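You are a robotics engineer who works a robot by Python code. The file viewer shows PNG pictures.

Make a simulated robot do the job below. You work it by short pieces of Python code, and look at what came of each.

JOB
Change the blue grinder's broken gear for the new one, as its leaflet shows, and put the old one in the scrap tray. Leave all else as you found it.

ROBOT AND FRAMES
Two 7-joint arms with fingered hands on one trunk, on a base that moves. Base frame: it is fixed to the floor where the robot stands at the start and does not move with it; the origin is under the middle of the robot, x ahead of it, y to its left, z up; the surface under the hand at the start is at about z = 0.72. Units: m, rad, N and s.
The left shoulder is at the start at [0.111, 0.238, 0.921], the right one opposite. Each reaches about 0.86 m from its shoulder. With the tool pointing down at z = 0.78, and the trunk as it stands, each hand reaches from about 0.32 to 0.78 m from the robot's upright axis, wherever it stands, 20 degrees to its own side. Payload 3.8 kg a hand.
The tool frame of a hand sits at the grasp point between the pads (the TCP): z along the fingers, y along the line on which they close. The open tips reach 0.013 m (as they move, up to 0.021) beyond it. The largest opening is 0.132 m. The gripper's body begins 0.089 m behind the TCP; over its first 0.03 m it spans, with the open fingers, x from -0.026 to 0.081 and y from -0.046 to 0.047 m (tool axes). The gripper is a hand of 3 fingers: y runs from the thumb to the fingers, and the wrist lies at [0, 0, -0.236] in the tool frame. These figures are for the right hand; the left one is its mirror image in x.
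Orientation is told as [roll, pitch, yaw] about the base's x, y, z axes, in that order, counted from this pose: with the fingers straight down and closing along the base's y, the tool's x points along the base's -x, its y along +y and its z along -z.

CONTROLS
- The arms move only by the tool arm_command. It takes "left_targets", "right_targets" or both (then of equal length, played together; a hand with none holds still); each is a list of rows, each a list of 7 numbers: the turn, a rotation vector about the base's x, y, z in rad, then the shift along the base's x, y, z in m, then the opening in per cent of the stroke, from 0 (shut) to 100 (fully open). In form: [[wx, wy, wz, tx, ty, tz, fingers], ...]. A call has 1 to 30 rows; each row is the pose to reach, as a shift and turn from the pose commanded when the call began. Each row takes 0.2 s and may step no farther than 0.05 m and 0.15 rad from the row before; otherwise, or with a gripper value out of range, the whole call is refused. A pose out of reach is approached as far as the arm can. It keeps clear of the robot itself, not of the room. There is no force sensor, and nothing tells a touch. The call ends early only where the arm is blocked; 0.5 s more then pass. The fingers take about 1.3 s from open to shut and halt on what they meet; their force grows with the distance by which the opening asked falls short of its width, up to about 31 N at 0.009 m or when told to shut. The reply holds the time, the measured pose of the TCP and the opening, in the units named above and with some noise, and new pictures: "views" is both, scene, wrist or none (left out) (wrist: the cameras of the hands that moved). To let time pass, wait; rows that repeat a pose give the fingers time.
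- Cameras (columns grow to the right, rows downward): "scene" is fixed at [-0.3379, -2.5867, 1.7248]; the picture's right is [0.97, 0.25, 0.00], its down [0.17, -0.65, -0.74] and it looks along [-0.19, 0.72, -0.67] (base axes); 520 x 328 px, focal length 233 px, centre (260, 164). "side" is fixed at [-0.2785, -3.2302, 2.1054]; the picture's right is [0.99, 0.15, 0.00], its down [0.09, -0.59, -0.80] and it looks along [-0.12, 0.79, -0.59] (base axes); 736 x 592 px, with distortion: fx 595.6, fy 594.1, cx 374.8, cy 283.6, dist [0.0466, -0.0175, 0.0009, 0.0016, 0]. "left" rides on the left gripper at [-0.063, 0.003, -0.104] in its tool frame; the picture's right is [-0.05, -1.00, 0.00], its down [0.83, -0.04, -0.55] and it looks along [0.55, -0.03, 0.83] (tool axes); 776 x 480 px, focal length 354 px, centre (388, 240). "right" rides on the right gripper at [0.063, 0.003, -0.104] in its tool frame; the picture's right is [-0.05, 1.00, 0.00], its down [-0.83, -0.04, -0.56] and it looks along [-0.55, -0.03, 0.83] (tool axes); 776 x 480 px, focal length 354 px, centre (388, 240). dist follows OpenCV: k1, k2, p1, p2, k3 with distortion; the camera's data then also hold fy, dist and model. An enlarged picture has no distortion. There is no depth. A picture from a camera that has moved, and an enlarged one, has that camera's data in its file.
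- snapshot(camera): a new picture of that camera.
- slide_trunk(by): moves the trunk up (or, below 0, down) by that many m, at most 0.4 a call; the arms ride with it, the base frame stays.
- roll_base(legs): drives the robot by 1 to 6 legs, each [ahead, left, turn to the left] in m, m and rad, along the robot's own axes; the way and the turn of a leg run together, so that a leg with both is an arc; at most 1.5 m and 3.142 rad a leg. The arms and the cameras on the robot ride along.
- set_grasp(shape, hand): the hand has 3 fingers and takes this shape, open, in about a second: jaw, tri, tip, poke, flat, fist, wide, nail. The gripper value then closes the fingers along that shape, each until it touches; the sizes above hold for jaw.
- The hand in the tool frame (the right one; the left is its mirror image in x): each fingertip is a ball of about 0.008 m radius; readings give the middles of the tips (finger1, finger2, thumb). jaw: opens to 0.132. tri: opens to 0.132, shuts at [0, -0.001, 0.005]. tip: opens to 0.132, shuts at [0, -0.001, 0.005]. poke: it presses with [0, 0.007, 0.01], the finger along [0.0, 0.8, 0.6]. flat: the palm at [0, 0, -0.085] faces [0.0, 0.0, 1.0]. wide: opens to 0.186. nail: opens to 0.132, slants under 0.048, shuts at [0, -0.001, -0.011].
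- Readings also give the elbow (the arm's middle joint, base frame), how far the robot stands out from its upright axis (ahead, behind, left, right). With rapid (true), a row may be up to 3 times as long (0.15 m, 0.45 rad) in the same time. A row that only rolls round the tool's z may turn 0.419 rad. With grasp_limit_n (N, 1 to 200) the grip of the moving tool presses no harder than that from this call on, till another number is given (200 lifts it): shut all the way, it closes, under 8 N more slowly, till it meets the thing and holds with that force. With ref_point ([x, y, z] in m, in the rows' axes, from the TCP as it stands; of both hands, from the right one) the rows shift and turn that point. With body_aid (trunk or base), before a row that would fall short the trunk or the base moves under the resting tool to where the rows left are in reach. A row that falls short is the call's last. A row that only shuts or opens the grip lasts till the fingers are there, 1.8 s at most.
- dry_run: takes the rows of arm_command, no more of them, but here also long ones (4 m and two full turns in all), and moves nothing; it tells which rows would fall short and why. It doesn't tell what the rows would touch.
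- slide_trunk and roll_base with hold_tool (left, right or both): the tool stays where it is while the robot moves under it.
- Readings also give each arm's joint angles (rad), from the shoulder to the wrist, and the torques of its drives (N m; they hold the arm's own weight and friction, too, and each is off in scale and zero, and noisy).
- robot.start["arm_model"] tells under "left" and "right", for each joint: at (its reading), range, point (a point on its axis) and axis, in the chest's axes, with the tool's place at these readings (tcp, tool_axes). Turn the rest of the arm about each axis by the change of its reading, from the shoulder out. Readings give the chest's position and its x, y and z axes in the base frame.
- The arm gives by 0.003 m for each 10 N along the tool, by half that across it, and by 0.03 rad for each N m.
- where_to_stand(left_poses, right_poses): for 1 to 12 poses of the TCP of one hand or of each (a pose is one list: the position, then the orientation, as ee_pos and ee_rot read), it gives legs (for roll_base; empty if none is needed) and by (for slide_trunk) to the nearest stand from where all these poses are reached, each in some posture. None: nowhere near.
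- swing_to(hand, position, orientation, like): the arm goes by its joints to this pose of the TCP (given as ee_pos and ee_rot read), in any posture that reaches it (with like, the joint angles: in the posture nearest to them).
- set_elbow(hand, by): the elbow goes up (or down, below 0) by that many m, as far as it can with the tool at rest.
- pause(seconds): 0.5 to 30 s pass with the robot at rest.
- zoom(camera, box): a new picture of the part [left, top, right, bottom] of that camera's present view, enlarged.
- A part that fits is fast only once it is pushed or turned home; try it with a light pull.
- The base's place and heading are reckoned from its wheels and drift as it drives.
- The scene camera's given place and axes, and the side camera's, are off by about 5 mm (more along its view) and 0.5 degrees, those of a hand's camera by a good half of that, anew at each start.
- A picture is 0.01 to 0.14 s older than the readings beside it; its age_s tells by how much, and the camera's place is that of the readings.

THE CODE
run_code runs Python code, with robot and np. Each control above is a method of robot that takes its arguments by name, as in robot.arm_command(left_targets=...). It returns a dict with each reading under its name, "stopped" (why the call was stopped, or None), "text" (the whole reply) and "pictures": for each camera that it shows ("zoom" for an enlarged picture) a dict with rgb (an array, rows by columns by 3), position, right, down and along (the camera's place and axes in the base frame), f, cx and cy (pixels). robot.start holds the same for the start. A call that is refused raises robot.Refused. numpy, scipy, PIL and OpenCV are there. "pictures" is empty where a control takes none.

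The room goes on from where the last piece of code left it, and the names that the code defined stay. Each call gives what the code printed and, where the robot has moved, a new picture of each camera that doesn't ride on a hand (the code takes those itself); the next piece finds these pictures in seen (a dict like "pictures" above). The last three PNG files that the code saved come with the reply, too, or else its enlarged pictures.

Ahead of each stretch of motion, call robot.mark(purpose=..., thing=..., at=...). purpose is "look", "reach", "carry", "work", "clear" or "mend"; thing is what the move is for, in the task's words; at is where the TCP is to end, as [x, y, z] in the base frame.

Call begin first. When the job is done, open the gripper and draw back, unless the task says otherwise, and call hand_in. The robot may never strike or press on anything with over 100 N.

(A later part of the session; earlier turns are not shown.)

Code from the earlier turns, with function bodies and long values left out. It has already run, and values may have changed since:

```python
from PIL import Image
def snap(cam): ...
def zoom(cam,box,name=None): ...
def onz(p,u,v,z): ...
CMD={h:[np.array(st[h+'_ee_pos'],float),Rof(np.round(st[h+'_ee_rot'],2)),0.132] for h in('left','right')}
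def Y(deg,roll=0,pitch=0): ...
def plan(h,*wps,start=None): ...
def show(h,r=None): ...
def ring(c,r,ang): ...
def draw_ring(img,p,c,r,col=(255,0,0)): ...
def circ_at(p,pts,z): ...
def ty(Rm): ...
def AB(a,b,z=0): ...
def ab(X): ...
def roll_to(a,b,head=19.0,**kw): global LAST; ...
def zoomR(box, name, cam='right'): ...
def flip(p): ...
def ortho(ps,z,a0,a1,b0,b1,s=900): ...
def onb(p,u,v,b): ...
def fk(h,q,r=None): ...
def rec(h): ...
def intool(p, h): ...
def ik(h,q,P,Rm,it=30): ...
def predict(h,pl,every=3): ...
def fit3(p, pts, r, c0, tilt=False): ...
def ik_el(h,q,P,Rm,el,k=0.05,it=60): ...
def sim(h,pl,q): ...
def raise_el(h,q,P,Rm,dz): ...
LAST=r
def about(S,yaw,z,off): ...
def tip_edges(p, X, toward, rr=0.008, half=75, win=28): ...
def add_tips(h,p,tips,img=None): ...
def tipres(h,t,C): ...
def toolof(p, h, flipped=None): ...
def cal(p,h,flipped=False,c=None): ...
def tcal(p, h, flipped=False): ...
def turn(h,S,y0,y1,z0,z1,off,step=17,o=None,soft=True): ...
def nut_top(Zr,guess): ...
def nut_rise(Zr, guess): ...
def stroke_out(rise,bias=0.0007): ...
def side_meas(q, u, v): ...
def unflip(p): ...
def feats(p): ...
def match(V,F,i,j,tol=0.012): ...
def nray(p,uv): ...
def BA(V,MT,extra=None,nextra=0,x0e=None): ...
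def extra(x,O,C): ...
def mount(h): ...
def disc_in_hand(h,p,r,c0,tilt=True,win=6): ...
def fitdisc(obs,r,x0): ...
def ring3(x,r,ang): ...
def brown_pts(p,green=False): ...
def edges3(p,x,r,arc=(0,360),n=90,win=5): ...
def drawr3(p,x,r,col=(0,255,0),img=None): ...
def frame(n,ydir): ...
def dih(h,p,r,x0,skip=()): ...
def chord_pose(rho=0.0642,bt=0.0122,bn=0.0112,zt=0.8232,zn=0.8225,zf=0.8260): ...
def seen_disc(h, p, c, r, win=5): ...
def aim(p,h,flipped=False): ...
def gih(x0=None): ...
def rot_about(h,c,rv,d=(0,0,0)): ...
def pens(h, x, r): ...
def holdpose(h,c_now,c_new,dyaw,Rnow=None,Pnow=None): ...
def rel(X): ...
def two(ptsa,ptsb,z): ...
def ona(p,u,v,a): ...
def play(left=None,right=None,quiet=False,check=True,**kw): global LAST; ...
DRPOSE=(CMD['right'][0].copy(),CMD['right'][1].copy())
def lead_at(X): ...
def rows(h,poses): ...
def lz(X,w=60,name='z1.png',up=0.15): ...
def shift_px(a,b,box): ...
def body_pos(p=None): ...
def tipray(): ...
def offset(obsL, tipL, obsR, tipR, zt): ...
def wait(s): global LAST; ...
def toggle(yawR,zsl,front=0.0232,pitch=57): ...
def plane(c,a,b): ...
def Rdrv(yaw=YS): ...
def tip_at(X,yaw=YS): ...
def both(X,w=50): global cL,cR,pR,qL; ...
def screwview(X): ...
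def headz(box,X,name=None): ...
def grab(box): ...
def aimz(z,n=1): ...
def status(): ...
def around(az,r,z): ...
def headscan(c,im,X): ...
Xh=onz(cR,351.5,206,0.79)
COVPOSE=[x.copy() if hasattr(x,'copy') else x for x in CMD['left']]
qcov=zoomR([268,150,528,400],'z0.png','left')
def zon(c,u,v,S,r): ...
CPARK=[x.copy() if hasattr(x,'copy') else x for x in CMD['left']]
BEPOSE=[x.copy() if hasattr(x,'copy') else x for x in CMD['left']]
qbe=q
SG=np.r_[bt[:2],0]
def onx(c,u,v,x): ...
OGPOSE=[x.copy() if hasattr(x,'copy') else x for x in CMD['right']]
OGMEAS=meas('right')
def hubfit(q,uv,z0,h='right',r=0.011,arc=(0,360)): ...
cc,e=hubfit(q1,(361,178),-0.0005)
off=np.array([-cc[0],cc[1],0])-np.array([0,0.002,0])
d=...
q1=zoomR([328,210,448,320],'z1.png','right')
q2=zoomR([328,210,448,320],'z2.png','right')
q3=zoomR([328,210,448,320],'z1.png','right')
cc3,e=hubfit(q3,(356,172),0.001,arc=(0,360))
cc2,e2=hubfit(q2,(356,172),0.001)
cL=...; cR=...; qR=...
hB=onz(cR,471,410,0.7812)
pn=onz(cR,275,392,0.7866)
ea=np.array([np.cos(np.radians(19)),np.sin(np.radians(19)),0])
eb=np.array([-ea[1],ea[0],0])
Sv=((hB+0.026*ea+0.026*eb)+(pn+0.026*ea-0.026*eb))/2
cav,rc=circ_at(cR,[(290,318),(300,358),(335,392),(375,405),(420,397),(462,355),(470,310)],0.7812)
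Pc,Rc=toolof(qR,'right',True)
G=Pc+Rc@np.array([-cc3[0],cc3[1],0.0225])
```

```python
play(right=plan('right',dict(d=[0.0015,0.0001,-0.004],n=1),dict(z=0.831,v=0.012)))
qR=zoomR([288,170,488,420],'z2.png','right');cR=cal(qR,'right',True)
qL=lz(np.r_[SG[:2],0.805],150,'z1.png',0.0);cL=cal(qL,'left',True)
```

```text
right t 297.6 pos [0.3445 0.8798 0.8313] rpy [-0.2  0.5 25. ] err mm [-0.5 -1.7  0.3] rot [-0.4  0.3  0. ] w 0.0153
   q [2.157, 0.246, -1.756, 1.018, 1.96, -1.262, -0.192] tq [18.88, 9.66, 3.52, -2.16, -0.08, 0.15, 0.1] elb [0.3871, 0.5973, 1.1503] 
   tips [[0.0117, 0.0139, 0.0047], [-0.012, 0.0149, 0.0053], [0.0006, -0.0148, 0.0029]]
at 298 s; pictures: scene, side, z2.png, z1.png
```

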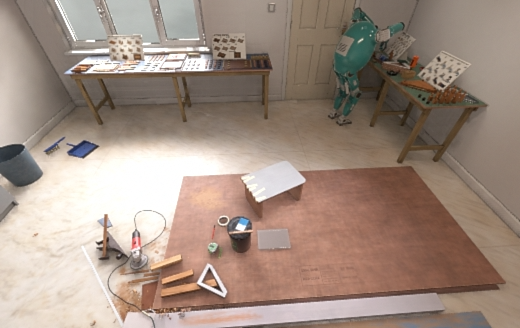

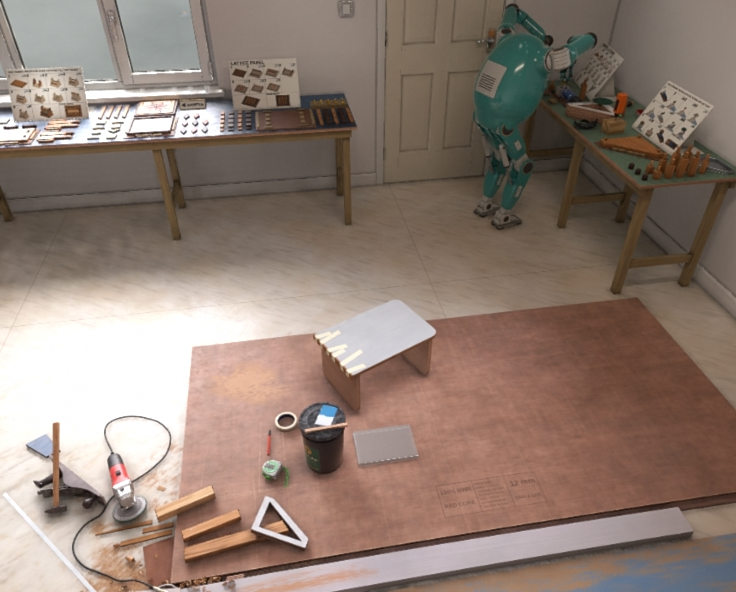

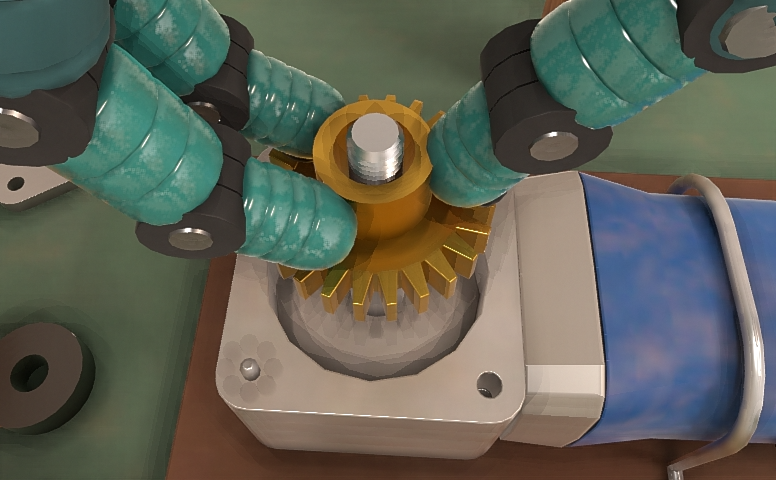

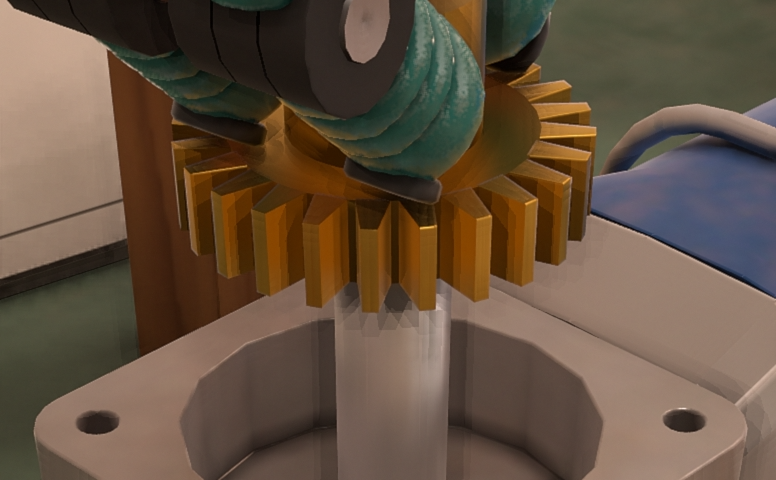

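```python
play(right=plan('right',dict(d=[-0.0003,-0.0007,-0.003],n=1),dict(z=0.818,n=3),dict(z=0.798,v=0.01),dict(z=0.7915,n=2)))
qR=zoomR([288,170,488,370],'z2.png','right');cR=cal(qR,'right',True)
qL=lz(np.r_[SG[:2],0.785],130,'z1.png',0.05);cL=cal(qL,'left',True)
```

```text
right t 299.6 pos [0.3442 0.8792 0.7924] rpy [-0.2  0.5 25. ] err mm [-0.5 -1.6  0.9] rot [-0.4  0.3  0. ] w 0.0149
   q [2.089, 0.204, -1.789, 0.977, 1.934, -1.206, -0.201] tq [19.6, 9.76, 3.6, -2.02, -0.15, 0.07, 0.23] elb [0.384, 0.6005, 1.1237] 
   tips [[0.0124, 0.0137, 0.0036], [-0.0115, 0.014, 0.0037], [0.0, -0.0143, 0.0031]]
at 300 s; pictures: scene, side, z2.png, z1.png
```

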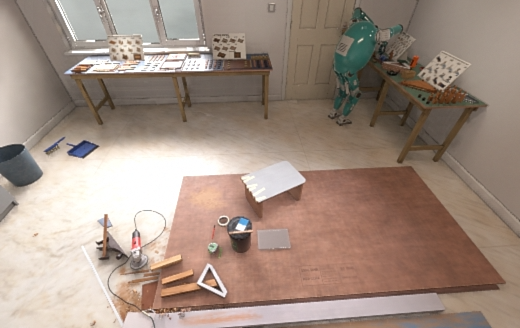

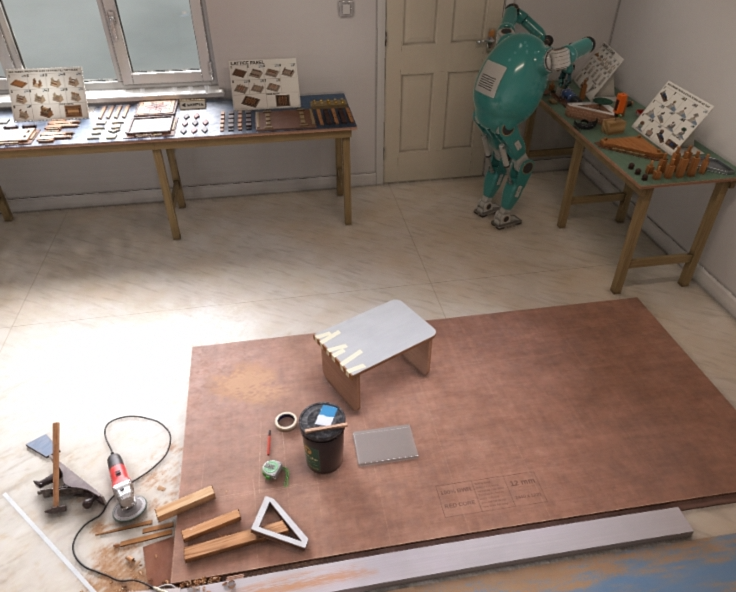

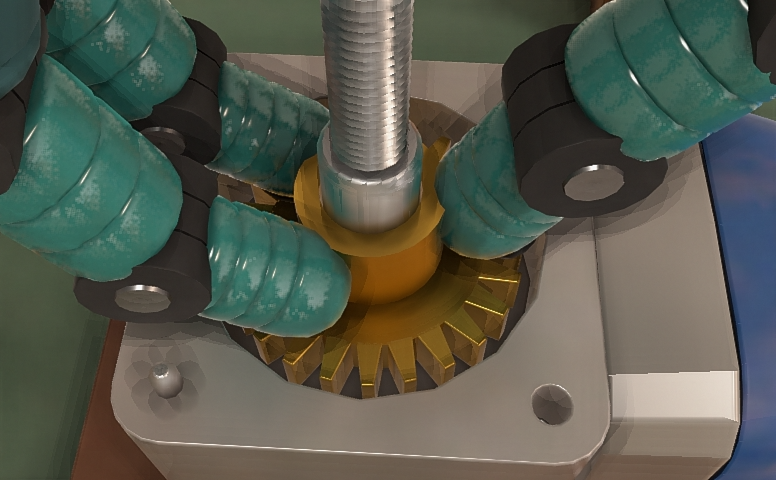

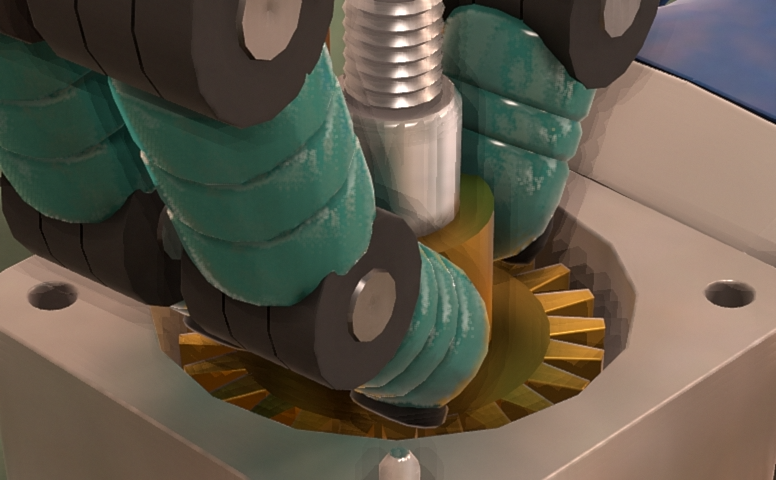

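```python
robot.mark(purpose='clear',thing='new gear on the spindle',at=list(np.r_[CMD['right'][0][:2],0.865]))
play(right=plan('right',dict(o=0.021,d=[0,0,0.0005],n=1),dict(n=1),dict(d=[0,0,0.008],o=0.028,n=1),dict(z=0.866,o=0.04,v=0.022)),quiet=True)
qL=lz(np.r_[SG[:2],0.785],130,'z1.png',0.05);cL=cal(qL,'left',True)
qR=zoomR([284,270,484,420],'z2.png','right');cR=cal(qR,'right',True)
```

```text
at 302 s; pictures: scene, side, z1.png, z2.png
```

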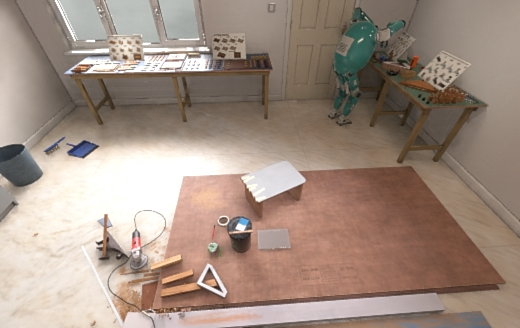

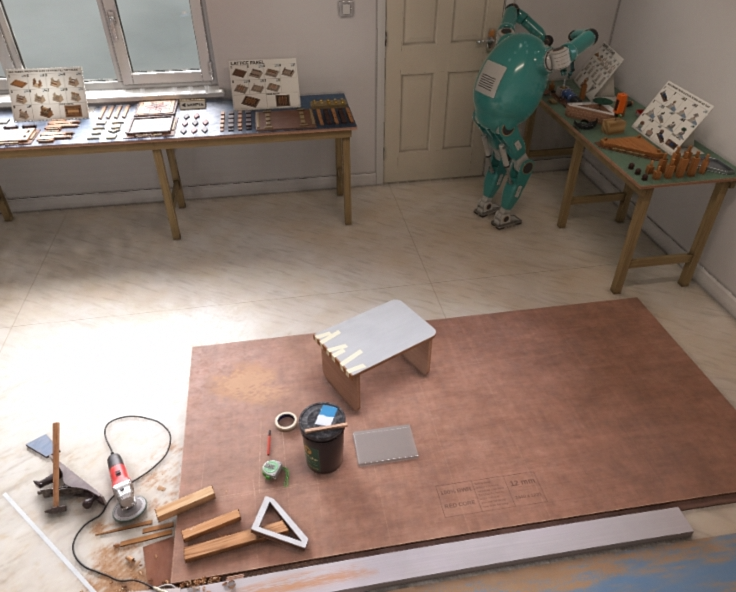

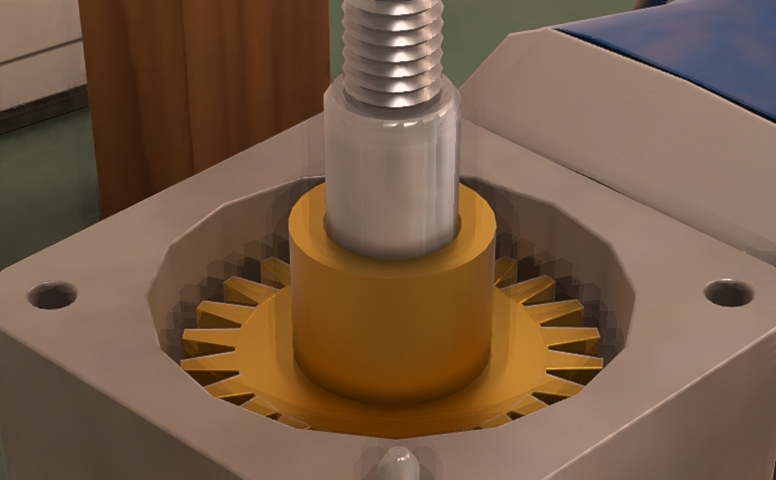

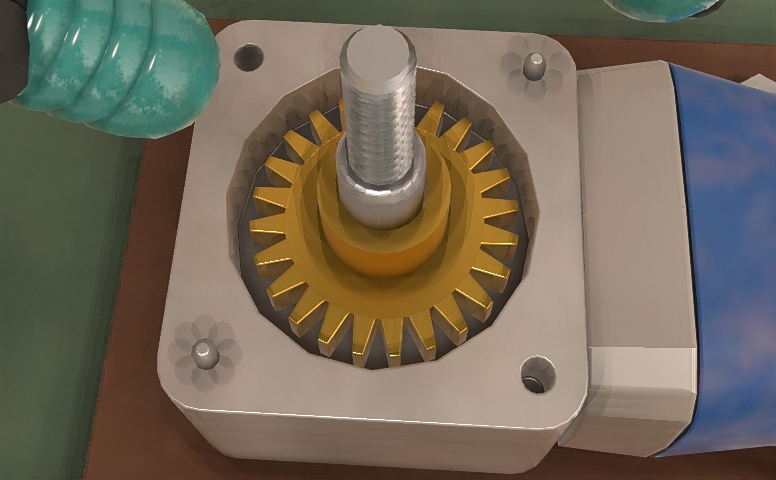

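```python
hA=onz(cL,52,295,0.7812);hB=onz(cL,728,293,0.7812);Sv=(hA+hB)/2;print(np.round(Sv,4),np.linalg.norm(hA-hB))
zf=zon(cL,392,403,Sv,0.011);zt=zon(cL,392,278,Sv,0.011);print('foot',zf,'top',zt,'shoulder',zon(cL,392,127,Sv,0.007))
assert abs(zf-0.7745)<0.0015
DR0=np.array(DRPOSE[0]);RD0=Y(-63.4)
xo=RD0[:,0]
Rp=plan('right',dict(p=AB(0.615,0.64,0.885),R=Y(15),o=0.05,v=0.03),dict(p=DR0+0.075*xo+[0,0,0.028],R=RD0,o=0.085,v=0.04,w=0.12))
Lp=[CMD['left']]*2+plan('left',dict(p=AB(0.572,0.762,0.862),R=Y(125),v=0.022,w=0.1),dict(p=np.r_[BEPOSE[0][:2],0.862],R=BEPOSE[1],v=0.018,w=0.1),dict(z=0.856,n=1))
print([round(np.linalg.norm(Lp[min(i,len(Lp)-1)][0][:2]-r_[0][:2]),3) for i,r_ in enumerate(Rp)])
robot.mark(purpose='carry',thing='bearing onto the spindle (right hand goes to the screwdriver)',at=list(BEPOSE[0]))
play(left=Lp,right=Rp)
q=zoomR([288,170,488,420],'z1.png','left');c=cal(q,'left',True)
Image.fromarray(snap('right')['rgb']).save('z2.png')
```

```text
[0.343  0.8824 0.7812] 0.0738977778921999
foot 0.7748520287728967 top 0.789688365696382 shoulder 0.8036704622527381
[np.float64(0.163), np.float64(0.185), np.float64(0.192), np.float64(0.212), np.float64(0.233), np.float64(0.256), np.float64(0.279), np.float64(0.306), np.float64(0.332), np.float64(0.36), np.float64(0.387), np.float64(0.425), np.float64(0.464), np.float64(0.502), np.float64(0.54)]
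left t 305.1 pos [0.3438 0.8822 0.8562] rpy [  0.    0.1 109.1] err mm [0.5 0.6 0.2] rot [-0.1 -0.   0.1] w 0.0236
   q [2.192, 0.895, -1.888, 1.63, -1.246, 1.133, 0.716] tq [22.19, 2.83, 7.95, -0.83, -0.06, 0.06, 0.02] elb [0.0798, 0.9598, 1.21] 
   tips [[-0.0118, 0.0204, 0.0054], [0.0115, 0.0197, 0.0049], [0.0001, -0.0196, 0.0047]]
right t 305.1 pos [0.5452 0.3789 0.8917] rpy [  0.1   0.6 -63.4] err mm [ 0.2 -1.9 -0.8] rot [0.6 0.2 0. ] w 0.0809
   q [2.367, 1.967, -2.108, 2.168, 1.702, -1.318, 0.806] tq [4.66, -0.84, 4.81, -0.92, -0.12, -0.06, 0.21] elb [0.4322, 0.1096, 1.1978] 
   tips [[0.0121, 0.0503, 0.005], [-0.0123, 0.0506, 0.0049], [0.0006, -0.0509, 0.0035]]
at 305 s; pictures: scene, side, z1.png, z2.png
```

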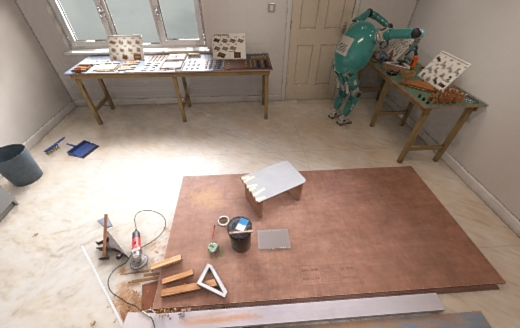

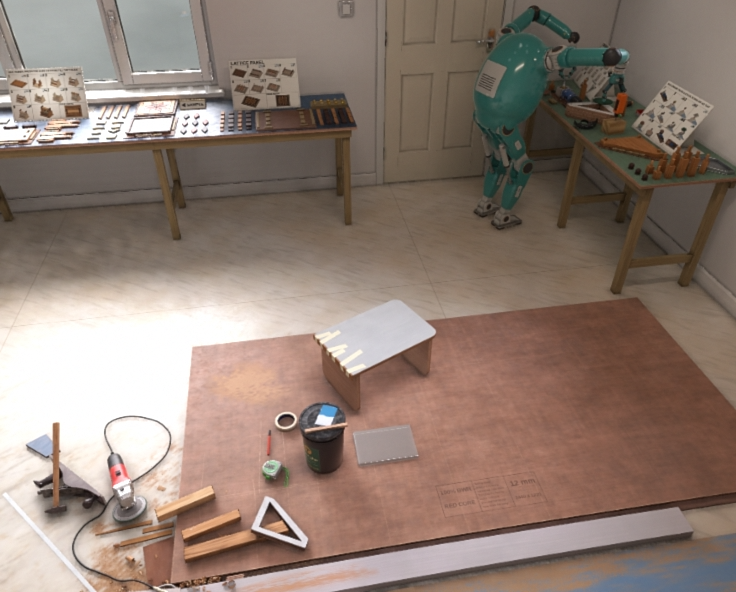

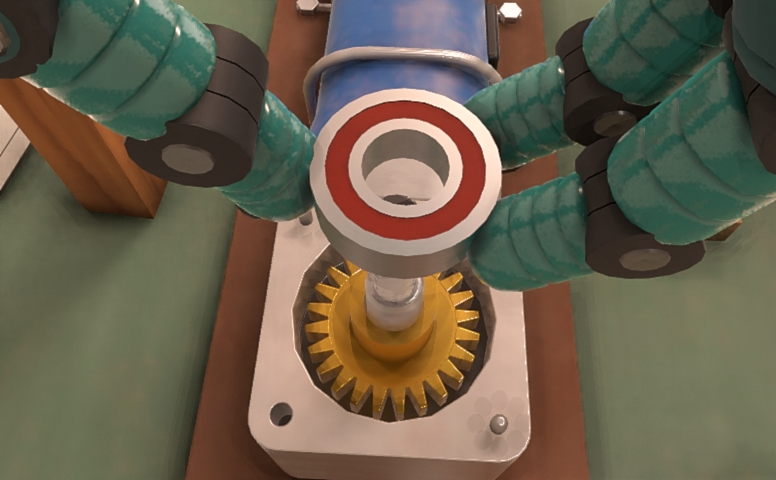

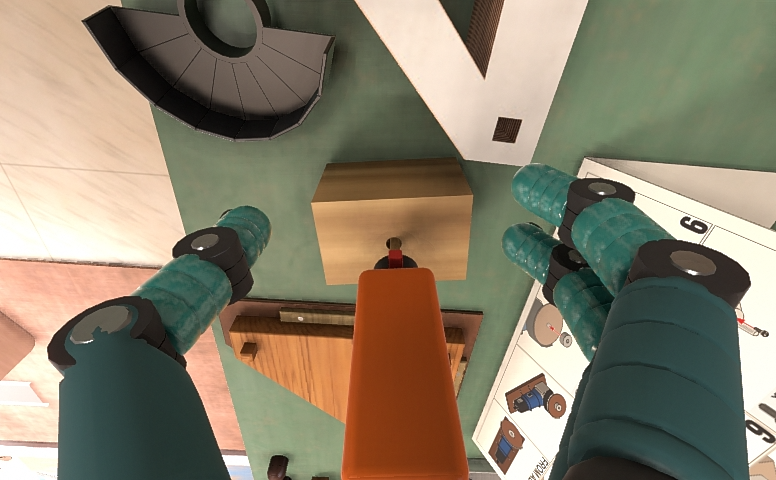

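```python
hA=onz(c,281,413,0.7812);pn=onz(c,500,422,0.7866)
Sv=((hA-0.026*ea-0.026*eb)+(pn+0.026*ea-0.026*eb))/2;print(np.round(Sv,4),np.linalg.norm(hA[:2]-pn[:2]))
cb,e=hubfit(q,(405,170),0.0,h='left',r=0.016,arc=(0,360));print(np.round(cb,4),e)
cb0,e=hubfit(qbe,(409,213),0.0,h='left',r=0.016);print(np.round(cb0,4),e)
Pc,Rc=toolof(q,'left',True);G=Pc+Rc@np.array([-cb[0],cb[1],0.005]);print(np.round(G,4),np.round((Sv-G)*1000,1))
```

```text
[0.3416 0.8825 0.7839] 0.05234227599179325
[0.0012 0.0019 0.0026] 0.057283385239002144
[0.0005 0.0018 0.0023] 0.04215833801441034
[0.3401 0.8828 0.8515] [  1.6  -0.3 -67.6]
at 305 s; pictures: none, as the robot has not moved
```

```python
play(left=plan('left',dict(d=[0.0014,-0.0003,-0.004],n=1),dict(z=0.816,v=0.013)))
q=zoomR([328,190,468,330],'z1.png','left');c=cal(q,'left',True)
```

```text
left t 306.3 pos [0.346  0.8809 0.8152] rpy [  0.    0.1 109.1] err mm [ 1.3 -0.4 -0.8] rot [-0.1 -0.   0.1] w 0.0236
   q [2.131, 0.85, -1.923, 1.602, -1.288, 1.061, 0.728] tq [22.02, 3.32, 7.84, -0.81, -0.03, -0.04, -0.05] elb [0.0915, 0.9555, 1.1903] 
   tips [[-0.0118, 0.0204, 0.0054], [0.0115, 0.0197, 0.0049], [0.0001, -0.0196, 0.0047]]
at 306 s; pictures: scene, side, z1.png
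```

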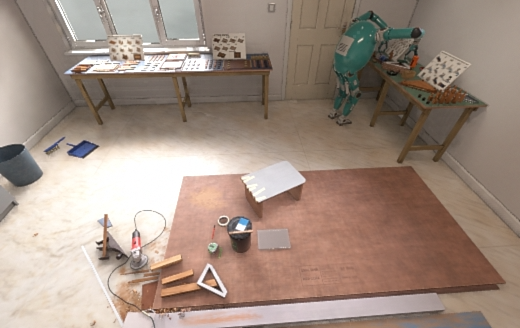

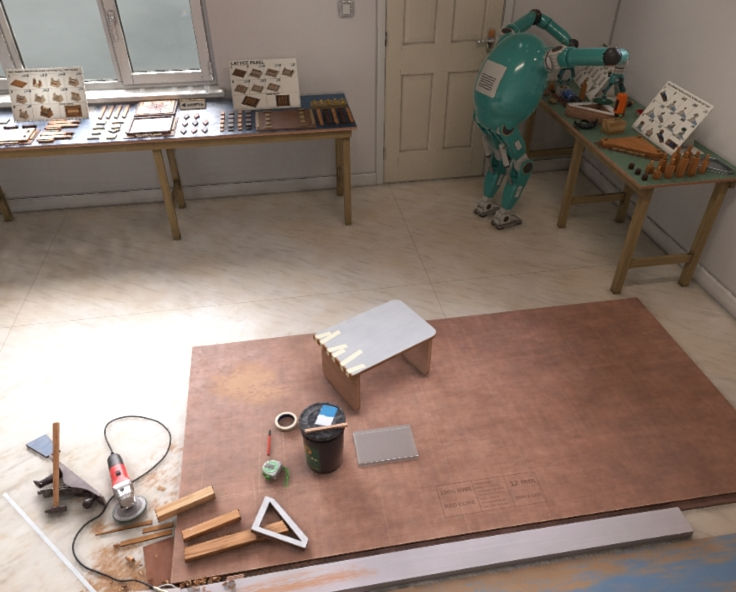

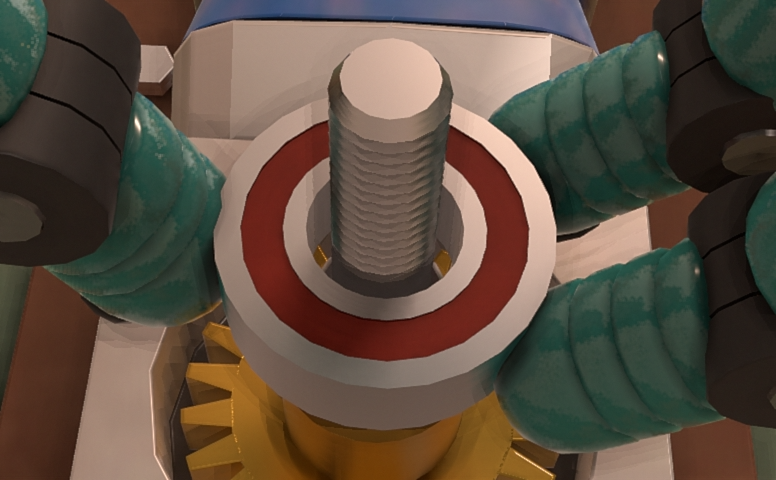

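```python
ct=tcal(q,'left',True);zr=0.840-0.8156
st=onz(ct,390,80,zr);cb,e=hubfit(q,(385,228),0.002,h='left',r=0.016);print(np.round(st,4),np.round(cb,4),e)
d=CMD['left'][1]@np.array([-(st[0]-cb[0]),st[1]-cb[1],0]);print(np.round(d*1000,1))
if np.linalg.norm(d)>0.0015: d*=0.5
play(left=plan('left',dict(d=0.7*d+[0,0,-0.003],n=1),dict(z=0.806,n=2),dict(z=0.7975,n=2)))
q=zoomR([288,170,488,370],'z1.png','left');c=cal(q,'left',True)
```

```text
[0.0006 0.0017 0.0244] [0.0011 0.0019 0.0025] 0.05309568787280339
[ 0.3 -0.4  0. ]
left t 307.8 pos [0.3462 0.8814 0.7974] rpy [  0.    0.1 109.1] err mm [ 1.2  0.3 -0.1] rot [-0.1 -0.   0.1] w 0.0236
   q [2.1, 0.833, -1.932, 1.59, -1.311, 1.035, 0.735] tq [21.53, 3.09, 7.45, -0.94, -0.04, 0.03, -0.02] elb [0.0935, 0.9523, 1.1793] 
   tips [[-0.0118, 0.0204, 0.0054], [0.0115, 0.0197, 0.0049], [0.0001, -0.0196, 0.0047]]
at 308 s; pictures: scene, side, z1.png
```

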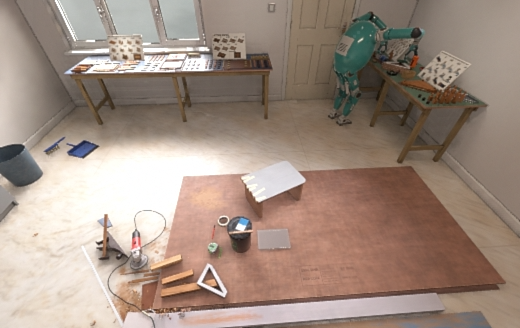

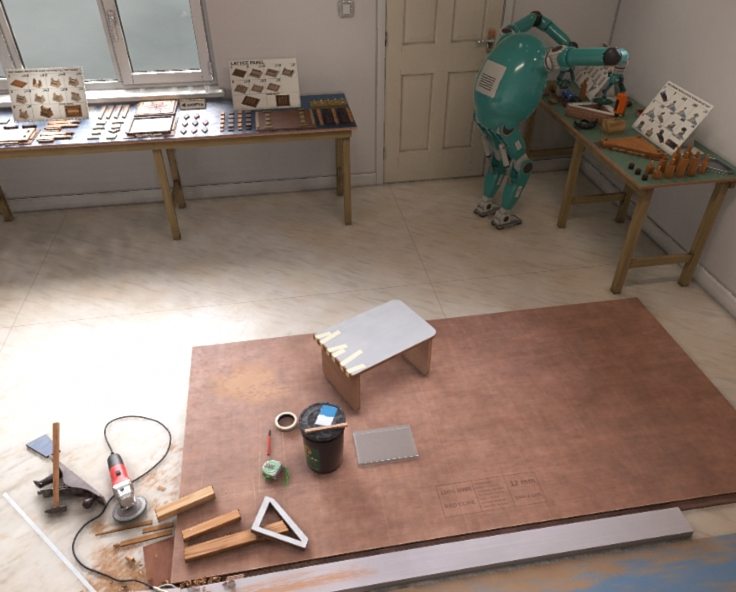

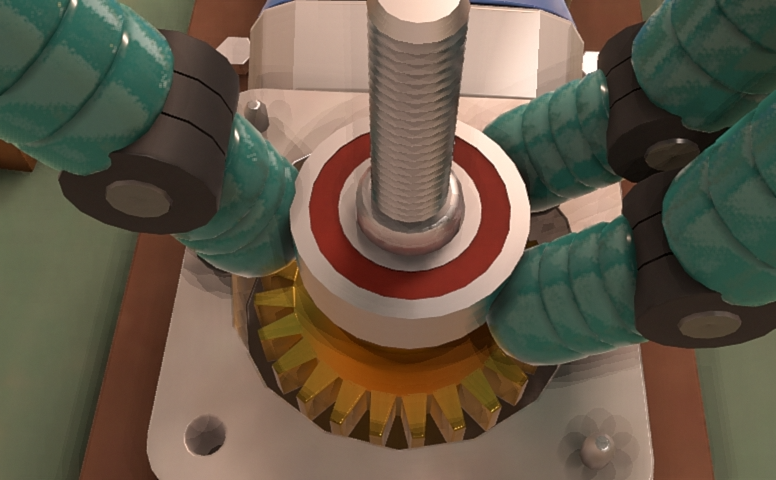

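```python
p=snap('right');c=cal(p,'right')
print('hole',np.round(ab(onz(c,394.5,243,0.79)),4),np.round(ab(Xh),4))
ct=tcal(p,'right');zc=LAST['right_ee_pos'][2]
for nm,uv,z in[('bl',(359,273),0.846),('br',(433,271),0.846),('tl',(342,474),0.94),('tr',(468,470),0.94)]:
    print(nm,np.round(onz(ct,*uv,z-zc),4))
robot.mark(purpose='reach',thing='cover',at=list(CPARK[0]))
play(left=plan('left',dict(o=0.044,n=1)),quiet=True)
Lp=plan('left',dict(z=0.862,o=0.05,v=0.022),dict(p=AB(0.64,0.765,0.862),R=Y(116),v=0.027),dict(p=CPARK[0]+[-0.004,-0.01,0.055],R=CPARK[1],o=0.06,v=0.03),dict(p=CPARK[0]+[0,0,0.018],v=0.02))
Rp=plan('right',dict(p=DR0+0.03*xo+[0,0,0.018],n=2),dict(p=DR0+[0,0,0.008],o=0.075,n=2),dict(p=DR0,n=1))
play(left=Lp,right=Rp)
q=zoomR([268,150,528,400],'z1.png','left')
p=snap('right');Image.fromarray(p['rgb']).save('z2.png')
```

```text
hole [0.6493 0.1089 0.79  ] [0.6473 0.1081 0.79  ]
bl [ 0.0554 -0.0192 -0.0461]
br [ 0.0561  0.0209 -0.0461]
tl [ 0.067  -0.0198  0.0479]
tr [0.0663 0.023  0.0479]
left t 312.0 pos [0.3816 1.0251 0.7581] rpy [  0.3   0.3 130. ] err mm [ 0.5  0.2 -0.7] rot [-0.4  0.   0. ] w 0.0599
   q [1.915, 0.721, -1.888, 0.908, -1.134, 1.14, 0.513] tq [24.96, 4.75, 5.29, -1.48, -0.15, -0.05, 0.05] elb [0.1186, 0.9491, 1.1103] 
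   tips [[-0.0119, 0.0381, 0.0045], [0.0118, 0.0378, 0.0048], [-0.0007, -0.039, 0.0038]]
right t 312.0 pos [0.5782 0.3116 0.8645] rpy [  0.1   0.3 -63.3] err mm [-0.4 -2.1  0. ] rot [0.4 0.1 0.1] w 0.0744
   q [2.276, 2.096, -2.112, 2.056, 1.669, -1.288, 0.56] tq [4.12, -0.57, 4.81, -0.88, 0.08, 0.09, 0.12] elb [0.4057, 0.0816, 1.1778] 
   tips [[0.0119, 0.0449, 0.0046], [-0.0118, 0.0449, 0.0046], [0.0009, -0.0462, 0.0039]]
at 312 s; pictures: scene, side, z1.png, z2.png
```

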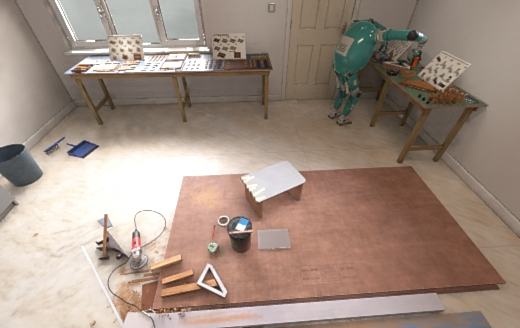

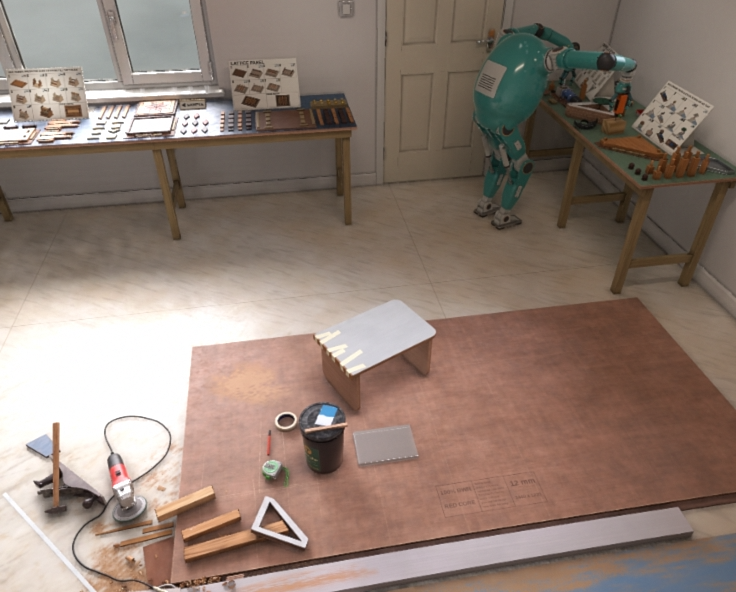

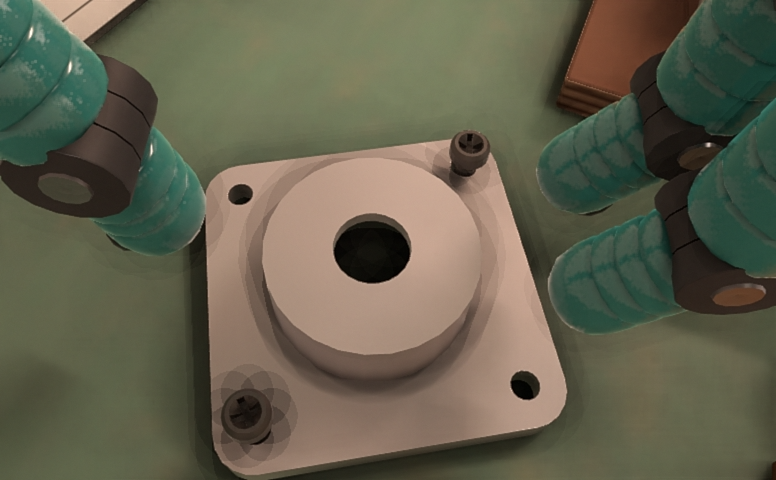

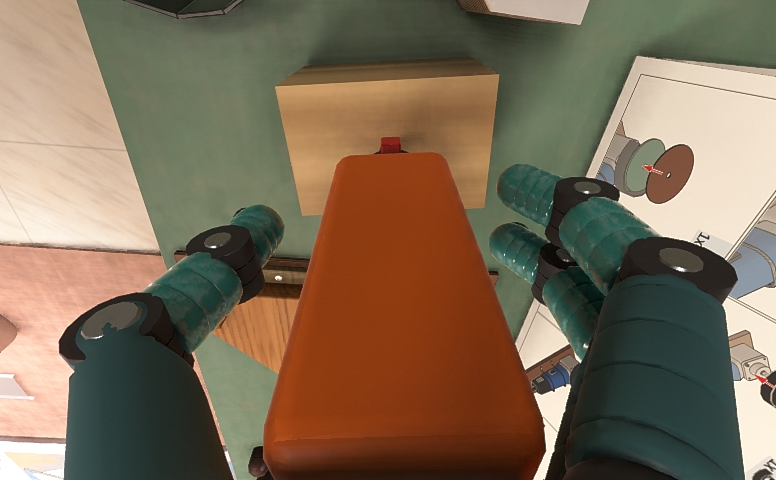

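```python
cb,e=hubfit(q,(372,255),0.7425-0.7581,h='left',r=0.021);print(np.round(cb,4),e)
cb0,e=hubfit(qcov,(381,205),0.001,h='left',r=0.021,arc=(0,360));print('as first gripped',np.round(cb0,4),e)
d=CMD['left'][1]@np.array([-(cb[0]-cb0[0]),cb[1]-cb0[1],0]);print(np.round(d*1000,1))
if np.linalg.norm(d)<0.001: d*=0
assert np.linalg.norm(d)<0.004
robot.mark(purpose='reach',thing='cover (left) and power screwdriver (right)',at=list(CPARK[0]))
play(left=plan('left',dict(p=CPARK[0]+d+[0,0,0.0005],o=0.056,n=2)),right=plan('right',dict(o=0,n=2)),grasp_limit_n=30)
play(left=plan('left',dict(o=0,n=1)),grasp_limit_n=20)
q=zoomR([268,150,528,400],'z1.png','left')
p=snap('right');Image.fromarray(p['rgb']).save('z2.png');show('right')
```

```text
[-0.0006 -0.0004 -0.017 ] 0.03267092214230896
as first gripped [-0.0008  0.0008  0.0017] 0.05582116787349392
[0.9 0.9 0. ]
left t 312.9 pos [0.383  1.0242 0.7411] rpy [  0.2   0.2 130. ] err mm [ 1.  -1.6 -0.2] rot [-0.2  0.   0. ] w 0.0557
   q [1.88, 0.689, -1.885, 0.859, -1.136, 1.124, 0.494] tq [24.87, 4.3, 5.48, -1.33, -0.07, -0.02, 0.02] elb [0.1169, 0.9442, 1.0961] 
   tips [[-0.0119, 0.036, 0.005], [0.0124, 0.0369, 0.0056], [0.0001, -0.0368, 0.0045]]
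right t 312.9 pos [0.5782 0.3115 0.8644] rpy [  0.    0.3 -63.3] err mm [-0.4 -2.2 -0.1] rot [0.3 0.2 0.1] w 0.048
   q [2.276, 2.096, -2.112, 2.056, 1.669, -1.288, 0.56] tq [3.46, -0.09, 5.18, -0.24, -0.04, 0.17, 0.19] elb [0.4057, 0.0816, 1.1778] 
   tips [[0.0119, 0.0321, 0.0057], [-0.0116, 0.0313, 0.0048], [0.0005, -0.0333, 0.0042]]
left t 314.6 pos [0.3831 1.0241 0.7409] rpy [  0.2   0.2 130. ] err mm [ 1.1 -1.7 -0.4] rot [-0.2  0.   0. ] w 0.0329
   q [1.88, 0.691, -1.885, 0.86, -1.136, 1.124, 0.496] tq [25.06, 4.26, 5.51, -1.63, 0.0, 0.01, -0.04] elb [0.1169, 0.9442, 1.0961] 
   tips [[-0.0121, 0.025, 0.0049], [0.0118, 0.0236, 0.0049], [-0.0005, -0.0245, 0.0038]]
right t 314.6 pos [0.5791 0.3129 0.8644] rpy [  0.1   0.3 -63.3] err mm [ 0.5 -0.8 -0.1] rot [0.4 0.1 0.1] w 0.0371
   q [2.274, 2.096, -2.114, 2.056, 1.667, -1.286, 0.56] tq [4.52, -0.15, 5.09, -0.97, 0.07, 0.06, 0.22] elb [0.4057, 0.0816, 1.1778] 
   tips [[0.0114, 0.028, 0.0045], [-0.0116, 0.026, 0.0051], [-0.0004, -0.0254, 0.0042]]
at 315 s; pictures: scene, side, z1.png, z2.png
```

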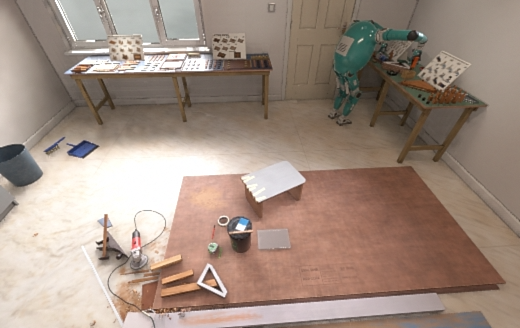

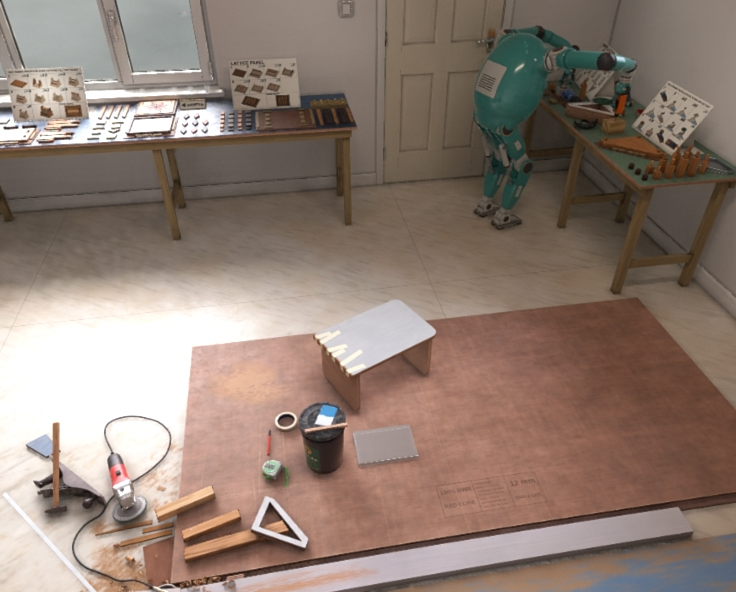

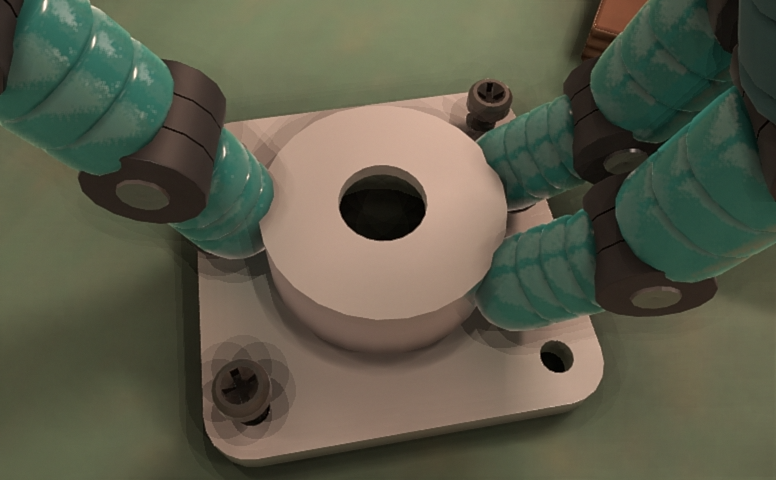

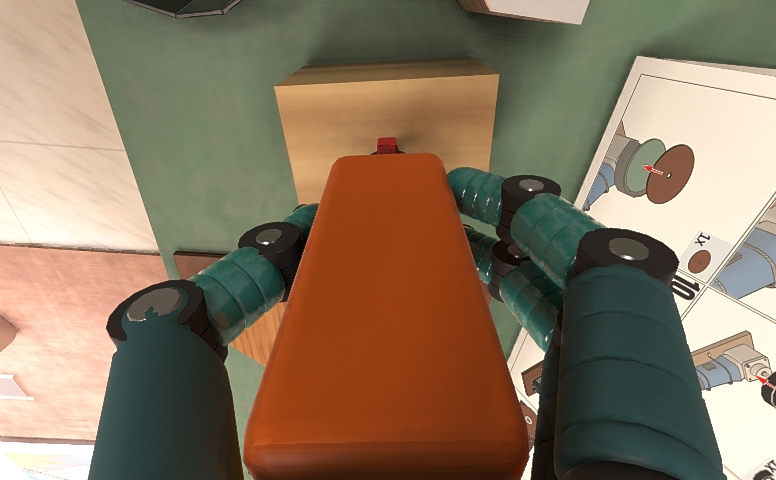

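```python
Lp=plan('left',dict(d=[0,0,0.012],n=2),dict(p=AB(0.688,0.835,0.81),v=0.022),dict(p=AB(0.665,0.80,0.865),R=Y(118),v=0.025),dict(p=np.r_[COVPOSE[0][:2],0.88]+[0.003,0.012,0],R=Y(101),v=0.02,w=0.1),dict(p=np.r_[COVPOSE[0][:2],0.869],R=Y(100),n=2))
Rp=plan('right',dict(d=[0,0,0.02],n=2),dict(d=[0,0,0.06],v=0.02),dict(p=AB(0.645,0.15,0.968),R=Y(-50),n=2),dict(p=AB(0.605,0.42,0.985),R=Y(45),w=0.13))
print(len(Lp),len(Rp))
robot.mark(purpose='carry',thing='cover onto the housing (right hand brings the screwdriver)',at=list(COVPOSE[0]))
play(left=Lp,right=Rp)
q=zoomR([248,170,548,480],'z1.png','left');c=cal(q,'left',True)
p=zoom('right',[358,90,418,150]);Image.fromarray(p['rgb']).save('z2.png')
```

```text
15 20
left t 319.1 pos [0.3433 0.8825 0.8693] rpy [ -0.2  -0.1 100. ] err mm [0.4 0.1 0.3] rot [ 0.1 -0.1 -0. ] w 0.0329
   q [2.196, 0.909, -1.861, 1.635, -1.246, 1.164, 0.557] tq [21.16, 2.76, 8.14, -1.28, 0.02, -0.05, -0.02] elb [0.0717, 0.9624, 1.2144] 
   tips [[-0.0121, 0.025, 0.0049], [0.0118, 0.0236, 0.0049], [-0.0005, -0.0245, 0.0038]]
right t 319.1 pos [0.4348 0.5923 0.9858] rpy [ 0.2  0.2 45.3] err mm [-0.5 -1.8  0.8] rot [-0.   0.3  0.3] w 0.0368
   q [2.426, 1.297, -1.77, 2.093, 1.997, -1.36, -0.501] tq [12.8, 4.1, 5.14, -2.46, -0.07, 0.18, 0.16] elb [0.4941, 0.3045, 1.2716] 
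   tips [[0.0114, 0.028, 0.0045], [-0.0116, 0.026, 0.0051], [-0.0004, -0.0254, 0.0042]]
at 319 s; pictures: scene, side, z1.png, z2.png
```

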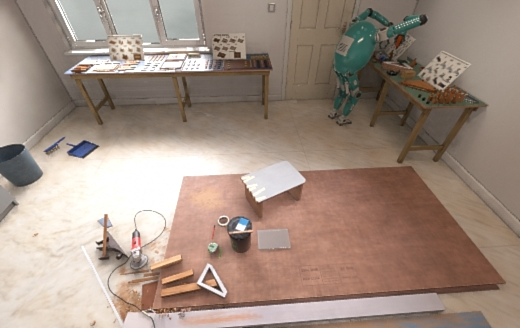

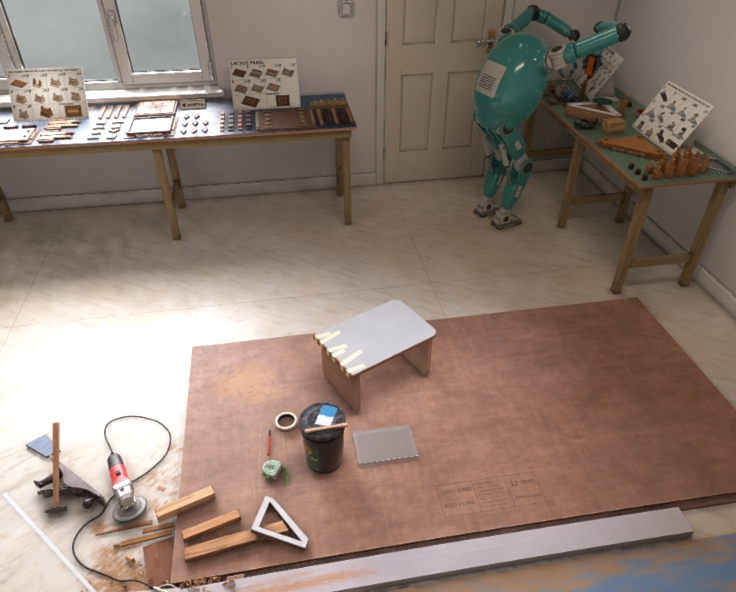

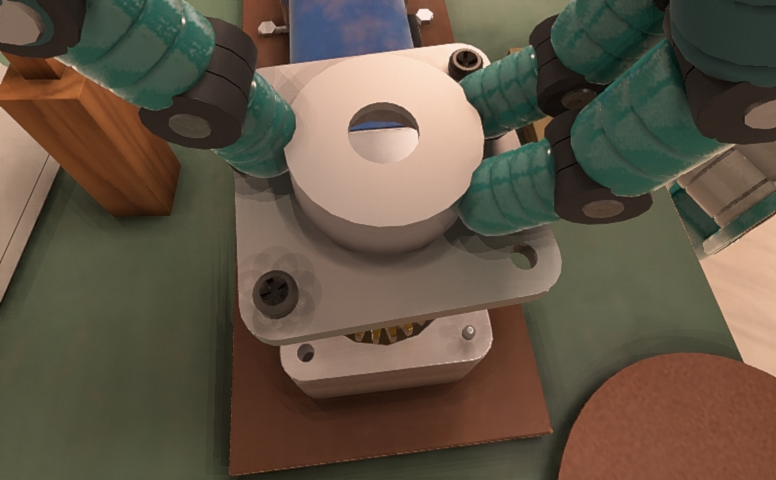

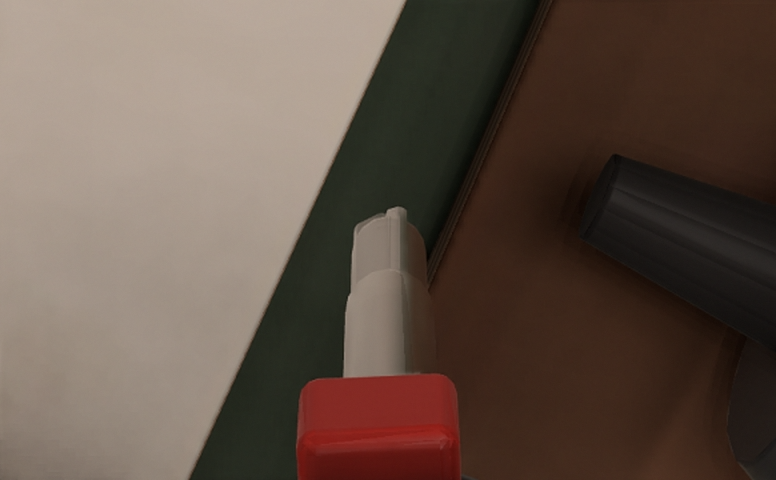

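```python
def covercheck(q,hA_,pn_,ph_,edgeC,edgeH,boss):
    c=cal(q,'left',True);Pc,Rc=toolof(q,'left',True)
    cb,e=hubfit(q,boss,0.0012,h='left',r=0.021);B=Pc+Rc@np.array([-cb[0],cb[1],-cb[2]]);zt=B[2]-0.0165
    hA=onz(c,*hA_,0.7812);pn=onz(c,*pn_,0.7866);ph=onz(c,*ph_,zt)
    Sv=((hA-0.026*ea-0.026*eb)+(pn+0.026*ea-0.026*eb))/2
    ang=lambda a,b:np.degrees(np.arctan2(*(a-b)[1::-1]))
    print('boss',np.round(cb,4),e,'centre offset',np.round((Sv-B)*1000,1)[:2],'pin offset',np.round((pn-ph)*1000,1)[:2],'r',np.linalg.norm((ph-B)[:2]))
    print('yaw cover',ang(ph,B)-135,ang(onz(c,*edgeC[0],zt),onz(c,*edgeC[1],zt)),'housing',ang(hA,pn),ang(onz(c,*edgeH[0],0.7812),onz(c,*edgeH[1],0.7812)))
    return Sv-B,pn-ph
dS,dP=covercheck(q,(305,352),(469,330),(524,256),[(280,336),(530,297)],[(306,380),(472,360)],(384,140))
q2=zoomR([308,320,468,420],'z1.png','left')
```

```text
boss [-0.0002  0.0012  0.0009] 0.04532389194077634 centre offset [ 0.6 -0.3] pin offset [1.6 2. ] r 0.036795180948675704
yaw cover 22.9913284031596 21.390967122549743 housing 19.023467321609704 19.184045652853143
at 319 s; pictures: z1.png
```

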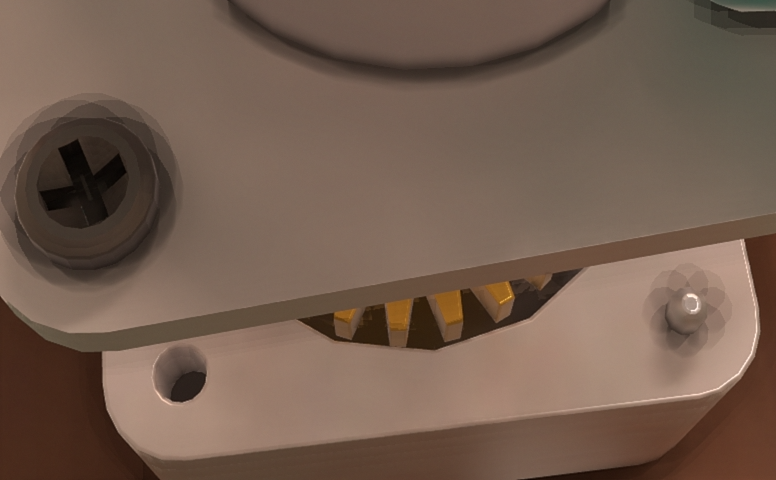

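```python
c2=cal(q2,'left',True);Pc,Rc=toolof(q2,'left',True);zt=Pc[2]+0.0009-0.0165
ang=lambda a,b:np.degrees(np.arctan2(*(a-b)[1::-1]))
print(ang(onz(c2,100,333,zt),onz(c2,776,213,zt)),ang(onz(c2,170,458,0.7812),onz(c2,700,396,0.7812)))
YC2=100-2.6
ctr=CMD['left'][0]+CMD['left'][1]@np.array([0.0002,0.0012,0])+[0.0006,-0.0003,0]
tgt=lambda z,yaw=YC2: np.r_[(ctr-Y(yaw)@np.array([0.0002,0.0012,0]))[:2],z]
play(left=plan('left',dict(p=tgt(0.858),R=Y(YC2),n=2),dict(p=tgt(0.826),v=0.012),dict(p=tgt(0.814),n=3)))
q=zoomR([268,150,528,400],'z1.png','left');c=cal(q,'left',True)
```

```text
22.52194661033959 19.0048465106187
left t 321.0 pos [0.3444 0.8823 0.8143] rpy [-0.1  0.  97.3] err mm [0.9 0.3 0.3] rot [ 0.  -0.1 -0.1] w 0.0329
   q [2.114, 0.855, -1.902, 1.606, -1.307, 1.072, 0.529] tq [22.19, 3.15, 7.94, -0.76, -0.08, -0.05, 0.0] elb [0.0901, 0.9585, 1.1878] 
   tips [[-0.0121, 0.025, 0.0049], [0.0118, 0.0236, 0.0049], [-0.0005, -0.0245, 0.0038]]
at 321 s; pictures: scene, side, z1.png
```

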